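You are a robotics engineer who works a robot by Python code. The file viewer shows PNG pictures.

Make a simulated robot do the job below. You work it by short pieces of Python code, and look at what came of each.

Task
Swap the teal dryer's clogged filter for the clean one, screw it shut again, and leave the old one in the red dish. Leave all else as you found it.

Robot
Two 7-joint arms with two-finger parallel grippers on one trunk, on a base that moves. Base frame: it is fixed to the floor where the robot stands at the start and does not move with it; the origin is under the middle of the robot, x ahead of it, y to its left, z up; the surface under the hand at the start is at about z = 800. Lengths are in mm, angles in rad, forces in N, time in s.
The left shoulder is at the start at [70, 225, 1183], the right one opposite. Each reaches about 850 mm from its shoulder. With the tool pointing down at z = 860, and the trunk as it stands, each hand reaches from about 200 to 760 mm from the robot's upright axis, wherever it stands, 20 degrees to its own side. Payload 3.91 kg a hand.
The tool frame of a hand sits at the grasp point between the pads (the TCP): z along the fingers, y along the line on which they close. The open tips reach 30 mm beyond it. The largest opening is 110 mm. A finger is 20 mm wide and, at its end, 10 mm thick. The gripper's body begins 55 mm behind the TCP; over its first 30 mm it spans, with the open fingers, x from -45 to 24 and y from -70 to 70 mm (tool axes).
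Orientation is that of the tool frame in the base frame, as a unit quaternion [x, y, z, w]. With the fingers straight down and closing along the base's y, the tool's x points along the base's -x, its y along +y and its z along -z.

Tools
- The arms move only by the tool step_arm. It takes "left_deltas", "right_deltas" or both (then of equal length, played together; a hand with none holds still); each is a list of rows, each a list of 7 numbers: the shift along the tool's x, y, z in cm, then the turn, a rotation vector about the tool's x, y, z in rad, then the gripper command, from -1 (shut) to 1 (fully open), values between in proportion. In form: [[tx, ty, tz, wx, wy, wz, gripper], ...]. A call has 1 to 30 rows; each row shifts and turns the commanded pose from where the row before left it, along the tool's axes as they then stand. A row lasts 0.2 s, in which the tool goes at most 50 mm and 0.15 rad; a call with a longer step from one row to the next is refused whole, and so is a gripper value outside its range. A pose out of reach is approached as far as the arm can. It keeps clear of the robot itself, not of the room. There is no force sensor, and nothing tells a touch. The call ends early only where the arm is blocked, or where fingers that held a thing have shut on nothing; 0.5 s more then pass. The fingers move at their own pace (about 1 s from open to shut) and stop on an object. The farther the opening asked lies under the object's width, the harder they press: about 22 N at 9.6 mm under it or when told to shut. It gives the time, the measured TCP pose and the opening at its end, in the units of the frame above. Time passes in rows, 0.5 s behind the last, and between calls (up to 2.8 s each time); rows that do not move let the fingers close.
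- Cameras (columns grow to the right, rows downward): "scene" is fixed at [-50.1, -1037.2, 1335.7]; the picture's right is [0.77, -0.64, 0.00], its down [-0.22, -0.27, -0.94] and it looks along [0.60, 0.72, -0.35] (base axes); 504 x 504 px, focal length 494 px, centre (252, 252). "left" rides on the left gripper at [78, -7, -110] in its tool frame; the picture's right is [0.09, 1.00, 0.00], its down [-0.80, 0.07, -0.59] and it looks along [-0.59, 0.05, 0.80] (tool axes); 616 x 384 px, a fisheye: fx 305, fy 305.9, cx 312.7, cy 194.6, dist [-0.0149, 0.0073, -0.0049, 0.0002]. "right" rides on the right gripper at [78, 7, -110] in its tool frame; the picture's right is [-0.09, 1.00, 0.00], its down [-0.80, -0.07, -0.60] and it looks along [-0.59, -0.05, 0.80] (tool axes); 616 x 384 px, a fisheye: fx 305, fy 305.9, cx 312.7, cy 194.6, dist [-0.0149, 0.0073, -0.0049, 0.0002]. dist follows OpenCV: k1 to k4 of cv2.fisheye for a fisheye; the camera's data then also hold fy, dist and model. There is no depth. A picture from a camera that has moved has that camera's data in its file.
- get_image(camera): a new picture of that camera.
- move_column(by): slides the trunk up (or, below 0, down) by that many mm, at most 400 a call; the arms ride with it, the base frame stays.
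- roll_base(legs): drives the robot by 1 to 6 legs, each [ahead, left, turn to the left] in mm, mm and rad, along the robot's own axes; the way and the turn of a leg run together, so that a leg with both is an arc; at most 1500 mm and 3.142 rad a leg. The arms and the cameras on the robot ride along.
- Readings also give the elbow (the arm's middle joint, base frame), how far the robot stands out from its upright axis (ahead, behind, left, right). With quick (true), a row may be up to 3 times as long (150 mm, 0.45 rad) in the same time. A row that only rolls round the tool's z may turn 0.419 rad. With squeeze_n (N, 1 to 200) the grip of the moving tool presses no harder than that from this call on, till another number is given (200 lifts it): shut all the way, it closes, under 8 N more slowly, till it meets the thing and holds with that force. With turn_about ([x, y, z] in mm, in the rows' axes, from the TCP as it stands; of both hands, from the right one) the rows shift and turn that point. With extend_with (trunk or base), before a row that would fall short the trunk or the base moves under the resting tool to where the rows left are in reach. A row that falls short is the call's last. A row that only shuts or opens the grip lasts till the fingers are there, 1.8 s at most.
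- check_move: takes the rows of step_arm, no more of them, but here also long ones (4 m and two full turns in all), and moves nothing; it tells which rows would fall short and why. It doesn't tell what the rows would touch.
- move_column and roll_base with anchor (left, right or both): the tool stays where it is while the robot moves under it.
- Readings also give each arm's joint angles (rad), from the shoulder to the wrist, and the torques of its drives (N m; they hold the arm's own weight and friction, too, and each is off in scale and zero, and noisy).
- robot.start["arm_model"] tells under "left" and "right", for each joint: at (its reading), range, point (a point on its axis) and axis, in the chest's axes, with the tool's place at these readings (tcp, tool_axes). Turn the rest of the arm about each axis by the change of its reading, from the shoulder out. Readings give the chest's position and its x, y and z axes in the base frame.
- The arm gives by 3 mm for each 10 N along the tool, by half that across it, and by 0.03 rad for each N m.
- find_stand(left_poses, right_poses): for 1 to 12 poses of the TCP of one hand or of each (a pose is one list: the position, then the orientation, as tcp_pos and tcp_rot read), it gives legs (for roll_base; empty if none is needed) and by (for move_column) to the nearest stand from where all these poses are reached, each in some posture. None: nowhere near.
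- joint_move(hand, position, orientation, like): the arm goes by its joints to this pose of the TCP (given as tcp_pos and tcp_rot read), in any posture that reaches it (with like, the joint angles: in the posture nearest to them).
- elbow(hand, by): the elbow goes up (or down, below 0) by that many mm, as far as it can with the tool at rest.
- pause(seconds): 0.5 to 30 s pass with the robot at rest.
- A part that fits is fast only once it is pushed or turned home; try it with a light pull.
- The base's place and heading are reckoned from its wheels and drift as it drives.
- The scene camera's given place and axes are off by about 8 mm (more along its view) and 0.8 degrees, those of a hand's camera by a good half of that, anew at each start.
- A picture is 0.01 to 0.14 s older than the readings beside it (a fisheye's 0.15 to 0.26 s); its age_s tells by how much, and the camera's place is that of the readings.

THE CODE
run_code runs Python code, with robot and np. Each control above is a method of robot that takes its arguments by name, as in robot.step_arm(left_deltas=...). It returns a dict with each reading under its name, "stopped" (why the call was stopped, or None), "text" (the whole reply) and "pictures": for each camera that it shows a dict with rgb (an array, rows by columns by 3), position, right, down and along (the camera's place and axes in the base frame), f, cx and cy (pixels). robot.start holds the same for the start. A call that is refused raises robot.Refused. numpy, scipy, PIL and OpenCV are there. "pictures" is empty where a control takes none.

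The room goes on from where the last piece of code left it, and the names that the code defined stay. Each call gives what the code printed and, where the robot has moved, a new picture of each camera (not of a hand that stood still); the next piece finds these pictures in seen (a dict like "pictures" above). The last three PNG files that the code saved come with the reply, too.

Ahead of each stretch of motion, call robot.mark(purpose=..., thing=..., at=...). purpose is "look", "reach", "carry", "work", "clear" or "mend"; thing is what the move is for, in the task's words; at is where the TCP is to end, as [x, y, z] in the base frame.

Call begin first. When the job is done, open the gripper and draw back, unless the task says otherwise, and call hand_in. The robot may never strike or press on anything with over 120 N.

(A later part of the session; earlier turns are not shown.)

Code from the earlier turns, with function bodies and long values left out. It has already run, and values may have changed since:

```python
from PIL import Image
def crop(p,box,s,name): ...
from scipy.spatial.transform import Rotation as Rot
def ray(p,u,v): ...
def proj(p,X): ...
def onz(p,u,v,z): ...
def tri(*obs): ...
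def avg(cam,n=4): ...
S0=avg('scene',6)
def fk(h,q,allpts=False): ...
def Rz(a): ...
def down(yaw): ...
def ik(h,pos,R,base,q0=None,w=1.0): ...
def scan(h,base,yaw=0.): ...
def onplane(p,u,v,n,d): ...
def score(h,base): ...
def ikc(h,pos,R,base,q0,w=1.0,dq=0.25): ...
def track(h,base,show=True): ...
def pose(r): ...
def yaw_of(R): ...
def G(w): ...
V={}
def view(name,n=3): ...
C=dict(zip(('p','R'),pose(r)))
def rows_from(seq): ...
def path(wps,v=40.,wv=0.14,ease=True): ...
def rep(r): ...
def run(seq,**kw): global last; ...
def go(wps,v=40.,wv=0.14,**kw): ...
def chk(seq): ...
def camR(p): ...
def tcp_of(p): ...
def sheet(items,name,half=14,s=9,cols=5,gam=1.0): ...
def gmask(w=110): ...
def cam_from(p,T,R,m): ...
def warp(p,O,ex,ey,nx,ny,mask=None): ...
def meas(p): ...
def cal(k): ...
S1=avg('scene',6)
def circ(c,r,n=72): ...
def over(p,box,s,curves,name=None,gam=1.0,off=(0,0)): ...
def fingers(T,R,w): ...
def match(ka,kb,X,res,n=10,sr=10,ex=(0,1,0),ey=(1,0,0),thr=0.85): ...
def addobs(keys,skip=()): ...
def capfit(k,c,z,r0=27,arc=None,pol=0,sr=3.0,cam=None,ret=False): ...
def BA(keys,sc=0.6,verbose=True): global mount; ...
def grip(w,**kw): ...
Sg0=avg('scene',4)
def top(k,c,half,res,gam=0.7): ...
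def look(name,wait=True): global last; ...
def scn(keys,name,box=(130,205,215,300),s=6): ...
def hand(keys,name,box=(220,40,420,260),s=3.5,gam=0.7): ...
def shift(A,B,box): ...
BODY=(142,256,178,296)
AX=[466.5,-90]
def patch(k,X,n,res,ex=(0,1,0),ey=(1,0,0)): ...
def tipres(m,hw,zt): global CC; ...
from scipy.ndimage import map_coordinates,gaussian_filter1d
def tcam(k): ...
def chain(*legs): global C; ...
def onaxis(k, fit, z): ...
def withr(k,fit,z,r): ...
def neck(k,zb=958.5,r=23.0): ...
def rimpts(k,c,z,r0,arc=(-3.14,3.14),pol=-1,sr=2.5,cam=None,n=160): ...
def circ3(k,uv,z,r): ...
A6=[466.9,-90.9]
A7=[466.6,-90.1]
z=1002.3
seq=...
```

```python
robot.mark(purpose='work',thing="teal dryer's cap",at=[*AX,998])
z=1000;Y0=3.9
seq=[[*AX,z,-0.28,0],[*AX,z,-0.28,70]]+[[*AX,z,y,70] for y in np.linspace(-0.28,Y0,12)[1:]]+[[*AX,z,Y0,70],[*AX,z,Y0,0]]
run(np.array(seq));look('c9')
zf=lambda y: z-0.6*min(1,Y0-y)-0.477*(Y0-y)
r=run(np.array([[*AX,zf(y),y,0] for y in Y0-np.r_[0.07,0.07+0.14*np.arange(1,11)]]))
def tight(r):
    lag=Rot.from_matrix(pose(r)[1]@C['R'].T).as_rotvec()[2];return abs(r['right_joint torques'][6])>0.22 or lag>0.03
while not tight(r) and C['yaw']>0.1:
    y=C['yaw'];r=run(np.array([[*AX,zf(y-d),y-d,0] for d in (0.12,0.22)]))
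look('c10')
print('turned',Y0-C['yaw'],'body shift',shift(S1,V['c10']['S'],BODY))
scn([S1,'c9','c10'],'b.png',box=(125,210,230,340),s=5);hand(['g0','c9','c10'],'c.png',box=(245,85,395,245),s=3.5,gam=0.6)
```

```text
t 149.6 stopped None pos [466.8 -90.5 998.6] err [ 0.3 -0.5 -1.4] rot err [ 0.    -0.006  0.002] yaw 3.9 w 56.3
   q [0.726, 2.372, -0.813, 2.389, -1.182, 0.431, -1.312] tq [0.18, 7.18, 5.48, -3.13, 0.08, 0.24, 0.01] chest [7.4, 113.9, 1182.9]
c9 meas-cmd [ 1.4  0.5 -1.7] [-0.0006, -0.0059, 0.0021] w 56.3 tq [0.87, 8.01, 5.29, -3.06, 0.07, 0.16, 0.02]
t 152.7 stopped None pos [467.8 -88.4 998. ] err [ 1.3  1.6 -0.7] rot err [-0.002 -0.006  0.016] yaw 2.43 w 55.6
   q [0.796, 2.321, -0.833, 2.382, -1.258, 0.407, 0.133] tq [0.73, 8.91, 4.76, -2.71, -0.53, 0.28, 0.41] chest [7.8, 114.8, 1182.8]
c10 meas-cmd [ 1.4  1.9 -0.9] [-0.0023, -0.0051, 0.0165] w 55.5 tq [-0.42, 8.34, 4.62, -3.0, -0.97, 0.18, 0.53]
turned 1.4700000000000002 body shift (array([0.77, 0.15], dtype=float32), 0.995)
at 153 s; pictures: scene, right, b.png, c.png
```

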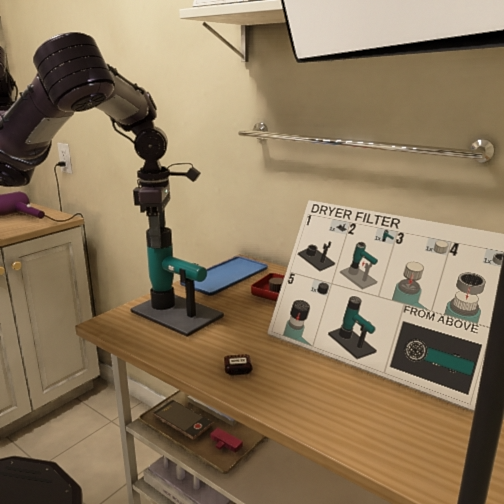

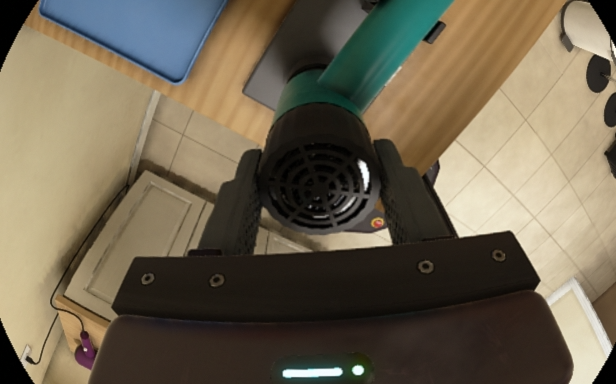

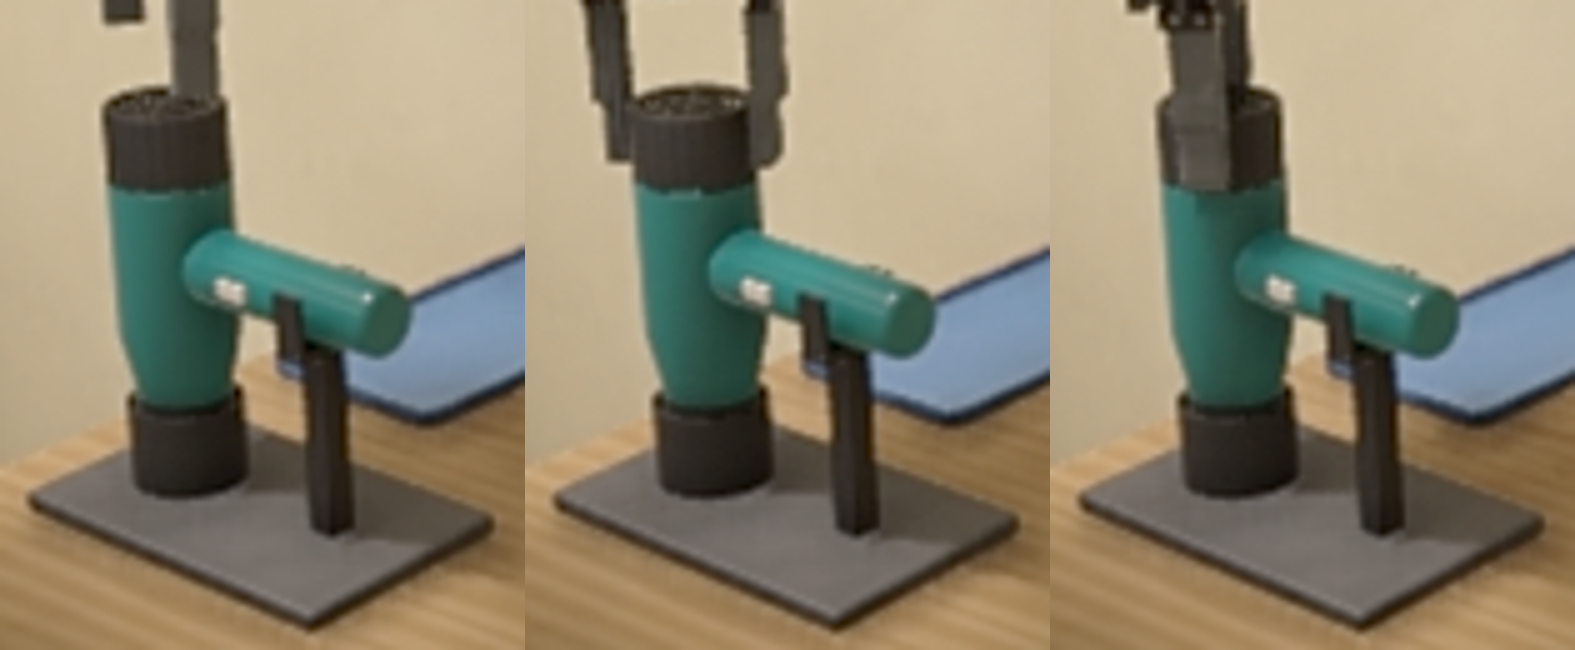

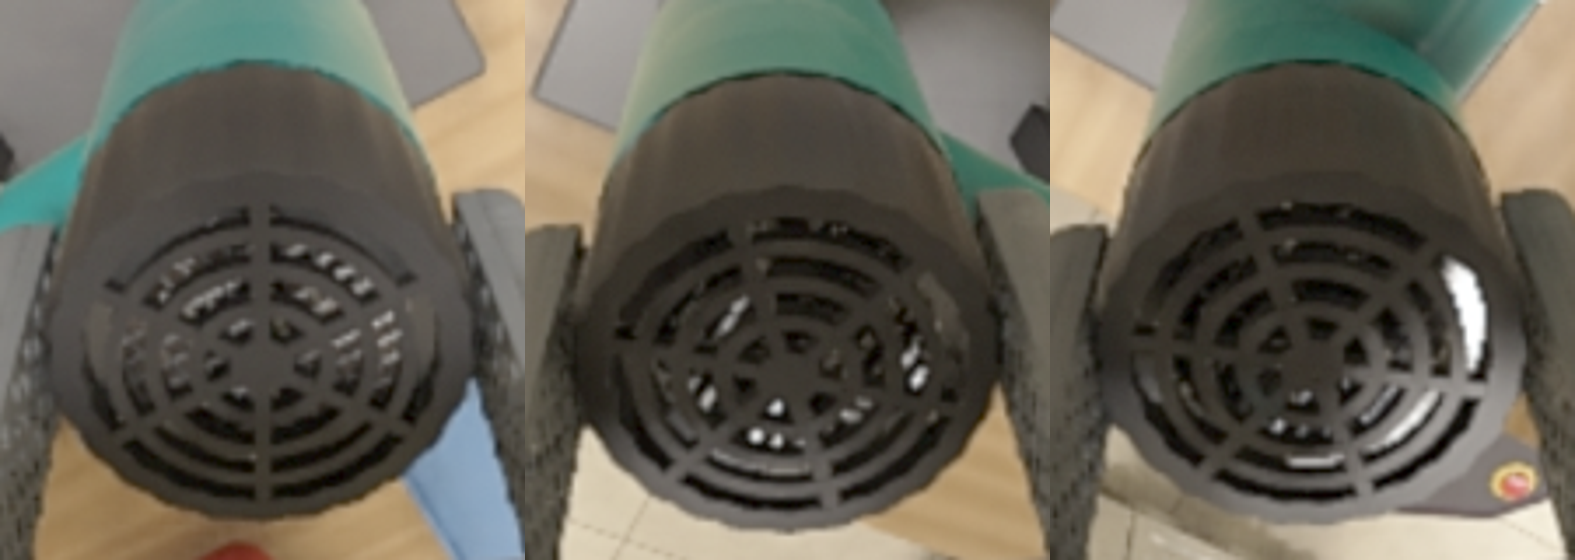

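```python
def spokes(k):
    cam=tcam(k);c=capfit(k,(0,0),-3,r0=27.5,arc=(-1.1,1.1),cam=cam,sr=2.2,pol=1)[0];c=(c[0]+c[2]-27.3,0)
    g=np.clip(cam['rgb'].astype(float).mean(2),0,None);A=np.linspace(0,2*np.pi,720,endpoint=False);prof=0
    for rad in (10.5,15.5,20.7):
        v=lambda R_: (lambda uv:map_coordinates(g,[uv[:,1],uv[:,0]],order=1))(proj(cam,np.c_[c[0]+R_*np.cos(A),c[1]+R_*np.sin(A),np.full(720,-3)]))
        ref=v(24.5);prof=prof+np.minimum(np.abs(v(rad)-ref)/ref,0.6)
    p=gaussian_filter1d(prof.reshape(6,120).mean(0),4,mode='wrap');return A[p.argmin()]
def capang(k): return round(spokes(k),3),round((spokes(k)+yaw_of(meas(V[k])[1]))%(np.pi/3),3)
robot.mark(purpose='work',thing="teal dryer's cap",at=[*AX,998.4])
y=C['yaw'];run(np.array([[*AX,998.4,y-d,0] for d in (0.07,0.14,0.2)]));look('c11')
for k in ('g0','c8','c9','c10','c11'): print(k,'spoke angle in hand, in room',capang(k))
scn([S1,'c10','c11'],'b.png',box=(125,210,230,340),s=5);hand(['c9','c10','c11'],'c.png',box=(245,85,395,245),s=3.5,gam=0.6)
```

```text
t 154.1 stopped None pos [466.1 -86.7 997.9] err [-0.4  3.3 -0.5] rot err [-0.01  -0.002  0.027] yaw 2.23 w 56.9
   q [0.792, 2.302, -0.822, 2.381, -1.279, 0.403, 0.33] tq [-0.14, 8.79, 4.07, -3.86, -1.29, -0.24, 0.76] chest [7.5, 115.7, 1182.3]
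c11 meas-cmd [ 1.   3.1 -0.9] [-0.0097, -0.0001, 0.0254] w 56.8 tq [-0.13, 9.22, 3.6, -3.94, -1.32, -0.28, 0.74]
g0 spoke angle in hand, in room (np.float64(0.986), np.float64(0.737))
c8 spoke angle in hand, in room (np.float64(0.192), np.float64(0.955))
c9 spoke angle in hand, in room (np.float64(0.192), np.float64(0.953))
c10 spoke angle in hand, in room (np.float64(0.262), np.float64(0.614))
c11 spoke angle in hand, in room (np.float64(0.323), np.float64(0.484))
at 155 s; pictures: scene, right, b.png, c.png
```

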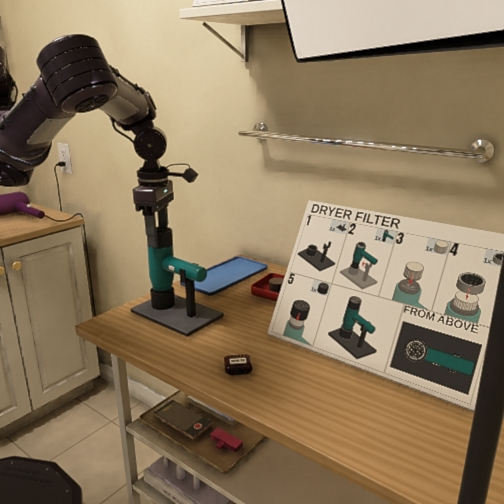

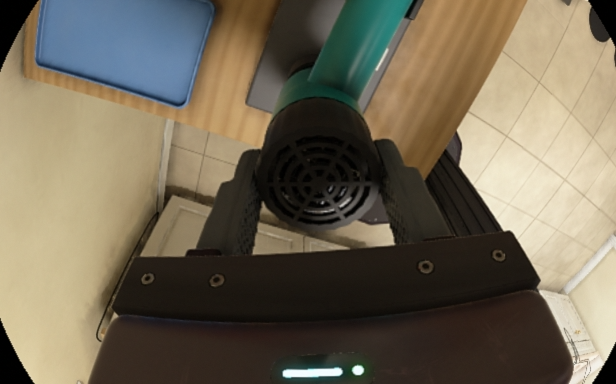

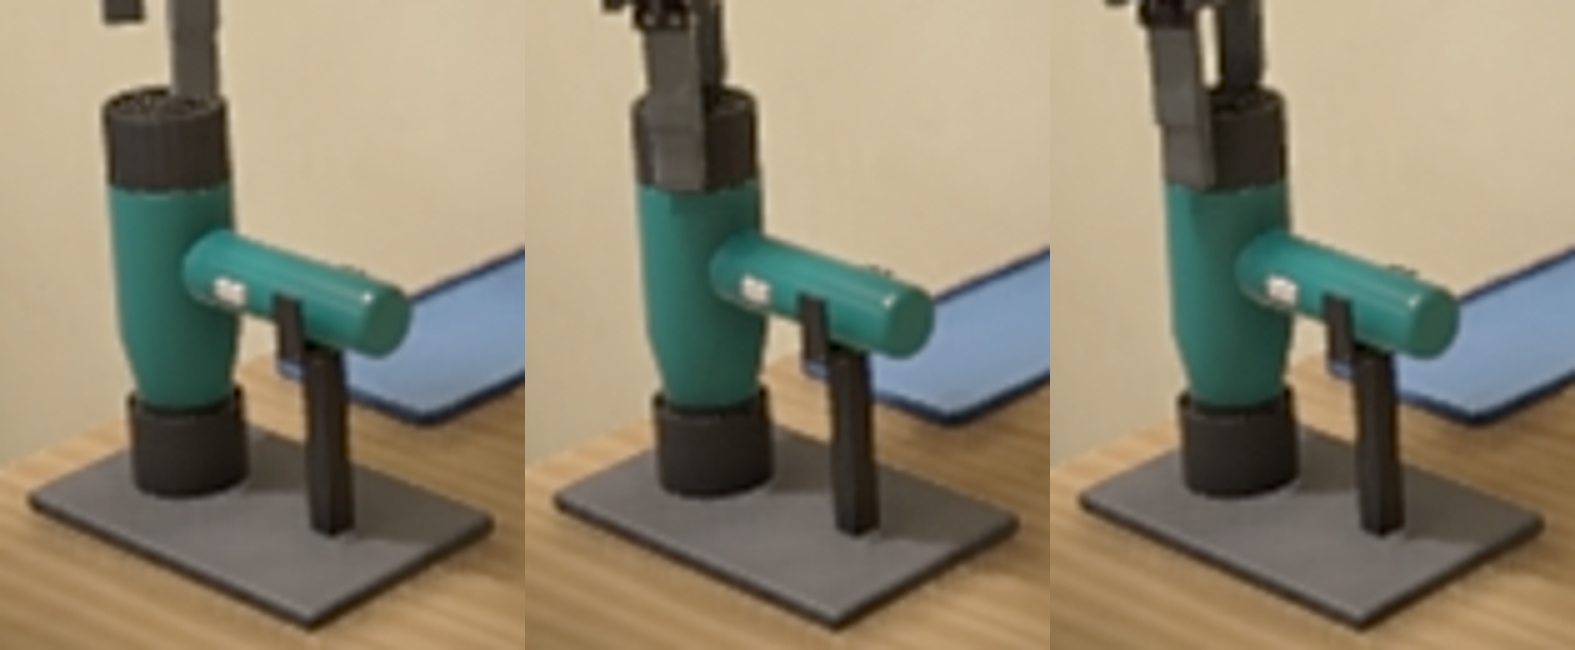

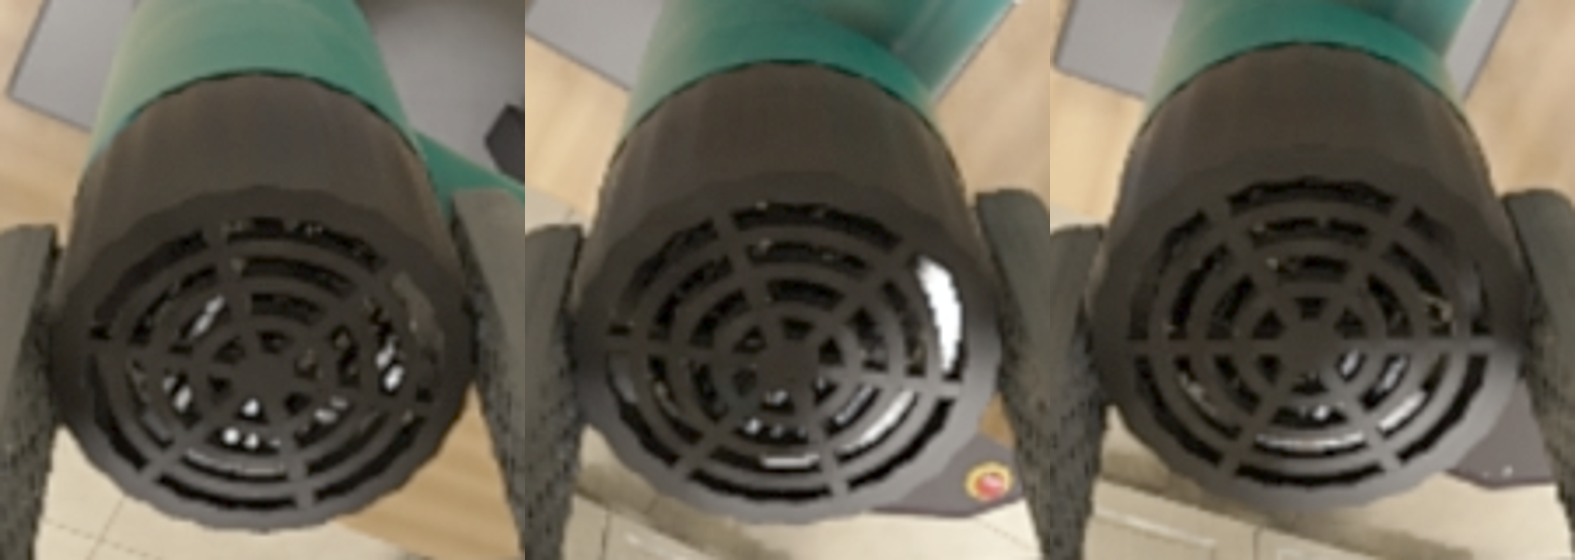

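```python
robot.mark(purpose='clear',thing="teal dryer's cap",at=[466,-75,1105])
y=C['yaw']
run(np.array([[*AX,998.4,y+0.025,76]]));look('e0')
run(chain(([[*AX,1035,y+0.025,90],[466,-75,1105,y+0.025,110]],dict(v=25))));look('e1')
S5=avg('scene',8)
print('body shift',shift(S0,S5,BODY))
scn([S0,S5],'a.png',box=(138,218,180,262),s=16);scn([S0,S5],'b.png',box=(120,190,330,385),s=3.6)
Image.fromarray(np.hstack([top(k,[467.4,-89.8,994.5],36,0.19,0.55) for k in ('c10','c11','e0','e1')])).save('c.png')
```

```text
t 155.5 stopped None pos [465.7 -90.3 995.8] err [-0.8 -0.3 -2.6] rot err [-0.004 -0.003 -0.   ] yaw 2.255 w 75.5
   q [0.801, 2.311, -0.836, 2.381, -1.269, 0.4, 0.323] tq [1.08, 8.22, 5.43, -2.67, 0.14, 0.0, -0.04] chest [6.7, 115.3, 1183.4]
e0 meas-cmd [ 0.2  0.6 -2.5] [-0.0031, -0.003, -0.0001] w 75.5 tq [0.43, 7.67, 5.73, -2.6, 0.0, 0.03, 0.0]
t 157.6 stopped None pos [ 465.3  -74.6 1102.5] err [-0.7  0.4 -2.5] rot err [-0.006 -0.004 -0.002] yaw 2.255 w 107.9
   q [0.7, 2.457, -0.445, 2.302, -1.407, 0.754, 0.293] tq [0.1, 7.26, 5.34, -5.11, -0.06, 0.12, -0.03] chest [6.7, 115.3, 1183.4]
e1 meas-cmd [ 0.5  0.4 -2.3] [-0.0041, -0.0034, -0.0009] w 107.9 tq [0.55, 7.65, 4.98, -4.76, 0.07, -0.07, -0.03]
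body shift (array([0.4 , 0.52], dtype=float32), 0.995)
at 158 s; pictures: scene, right, a.png, b.png, c.png
```

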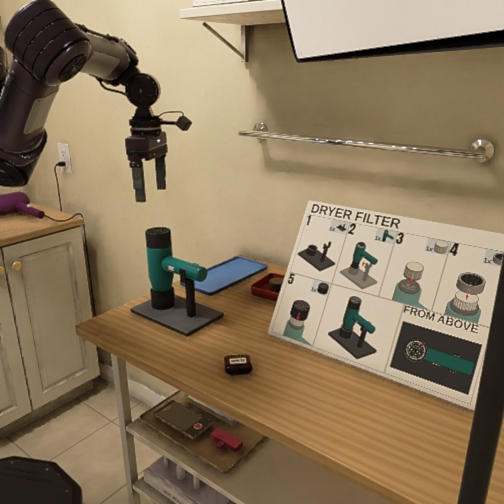

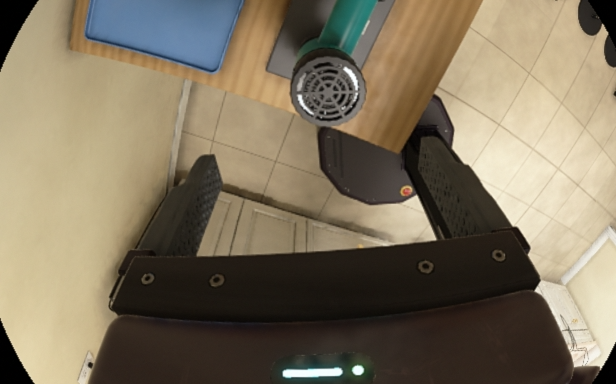

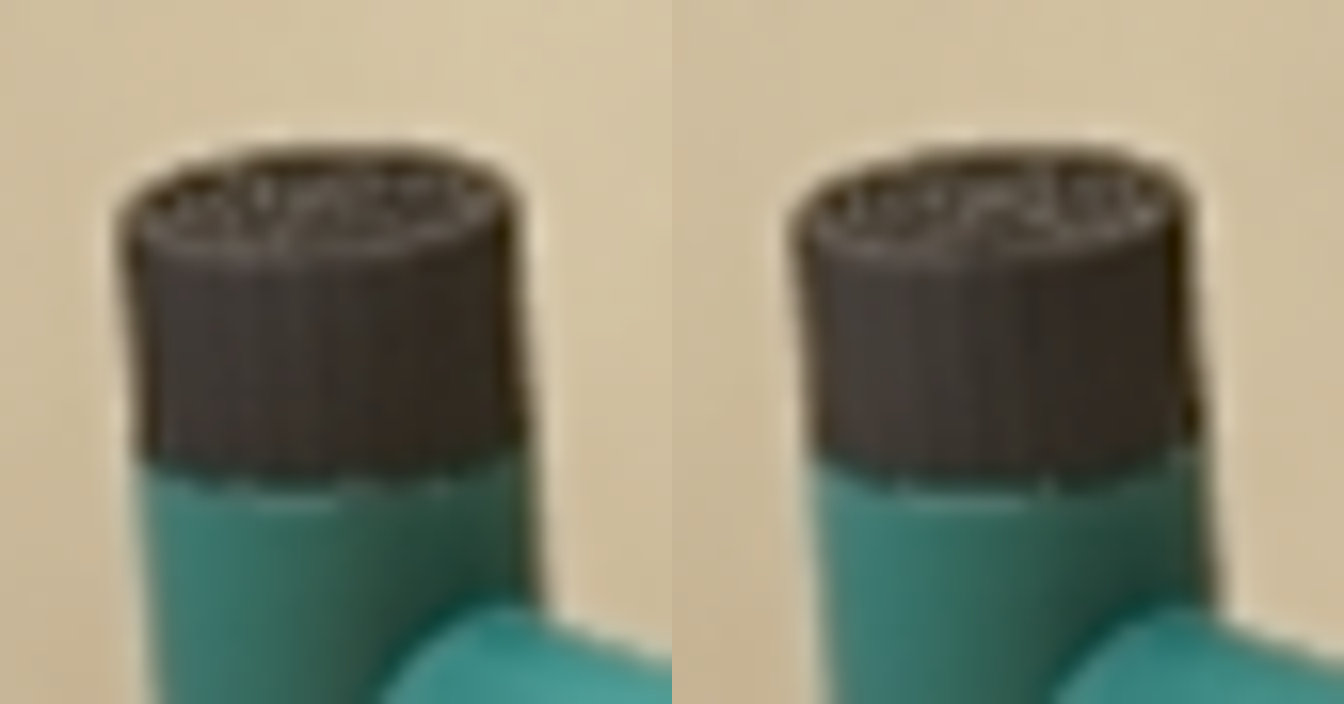

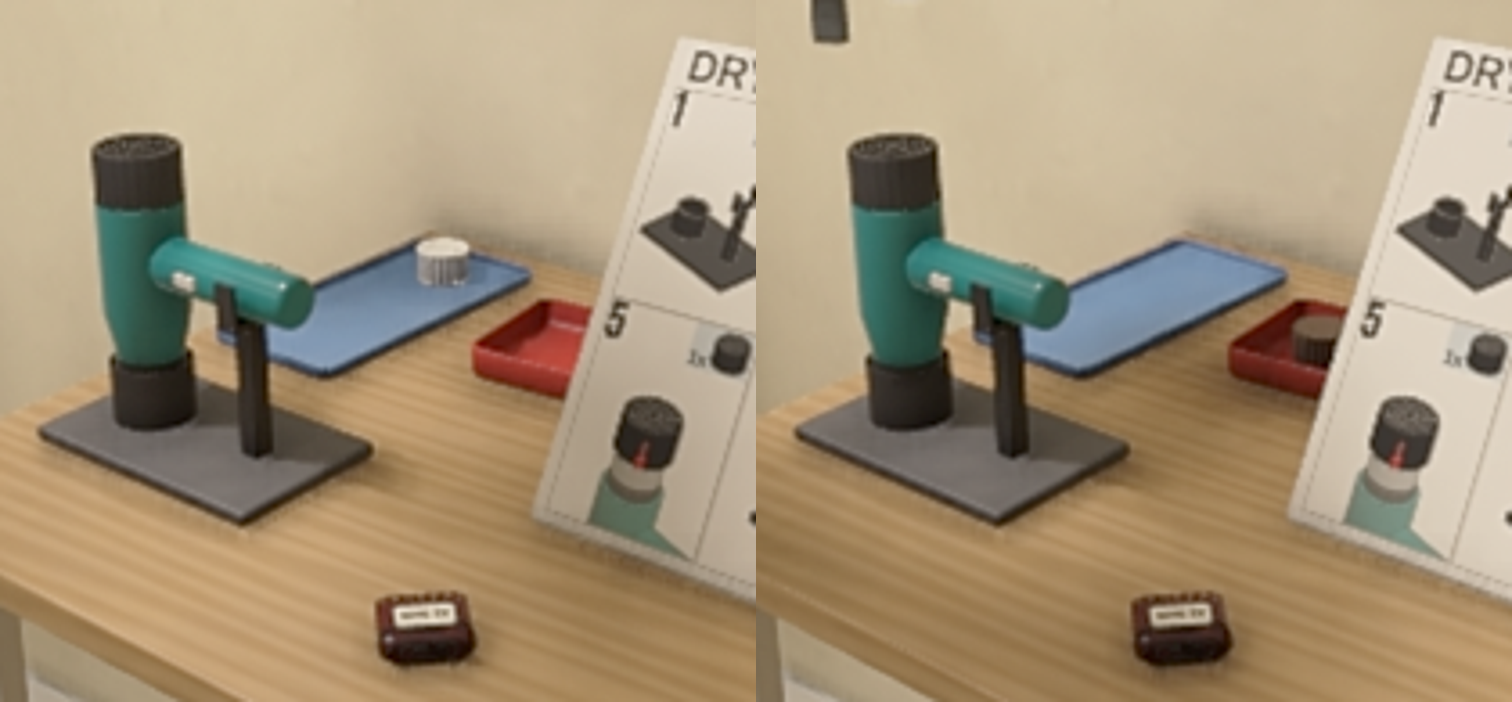

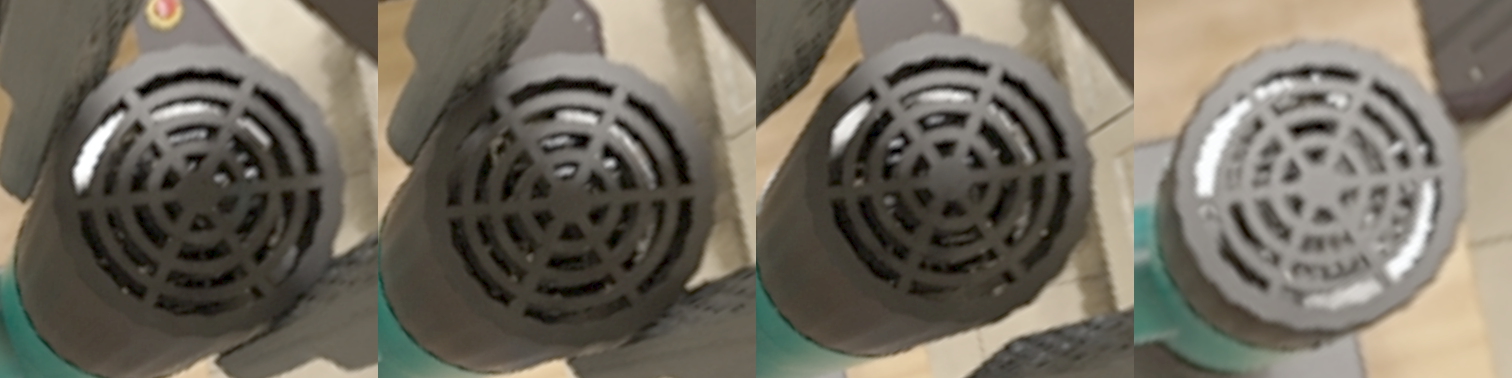

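Request:
hand_in()

```text
Handed in.
```

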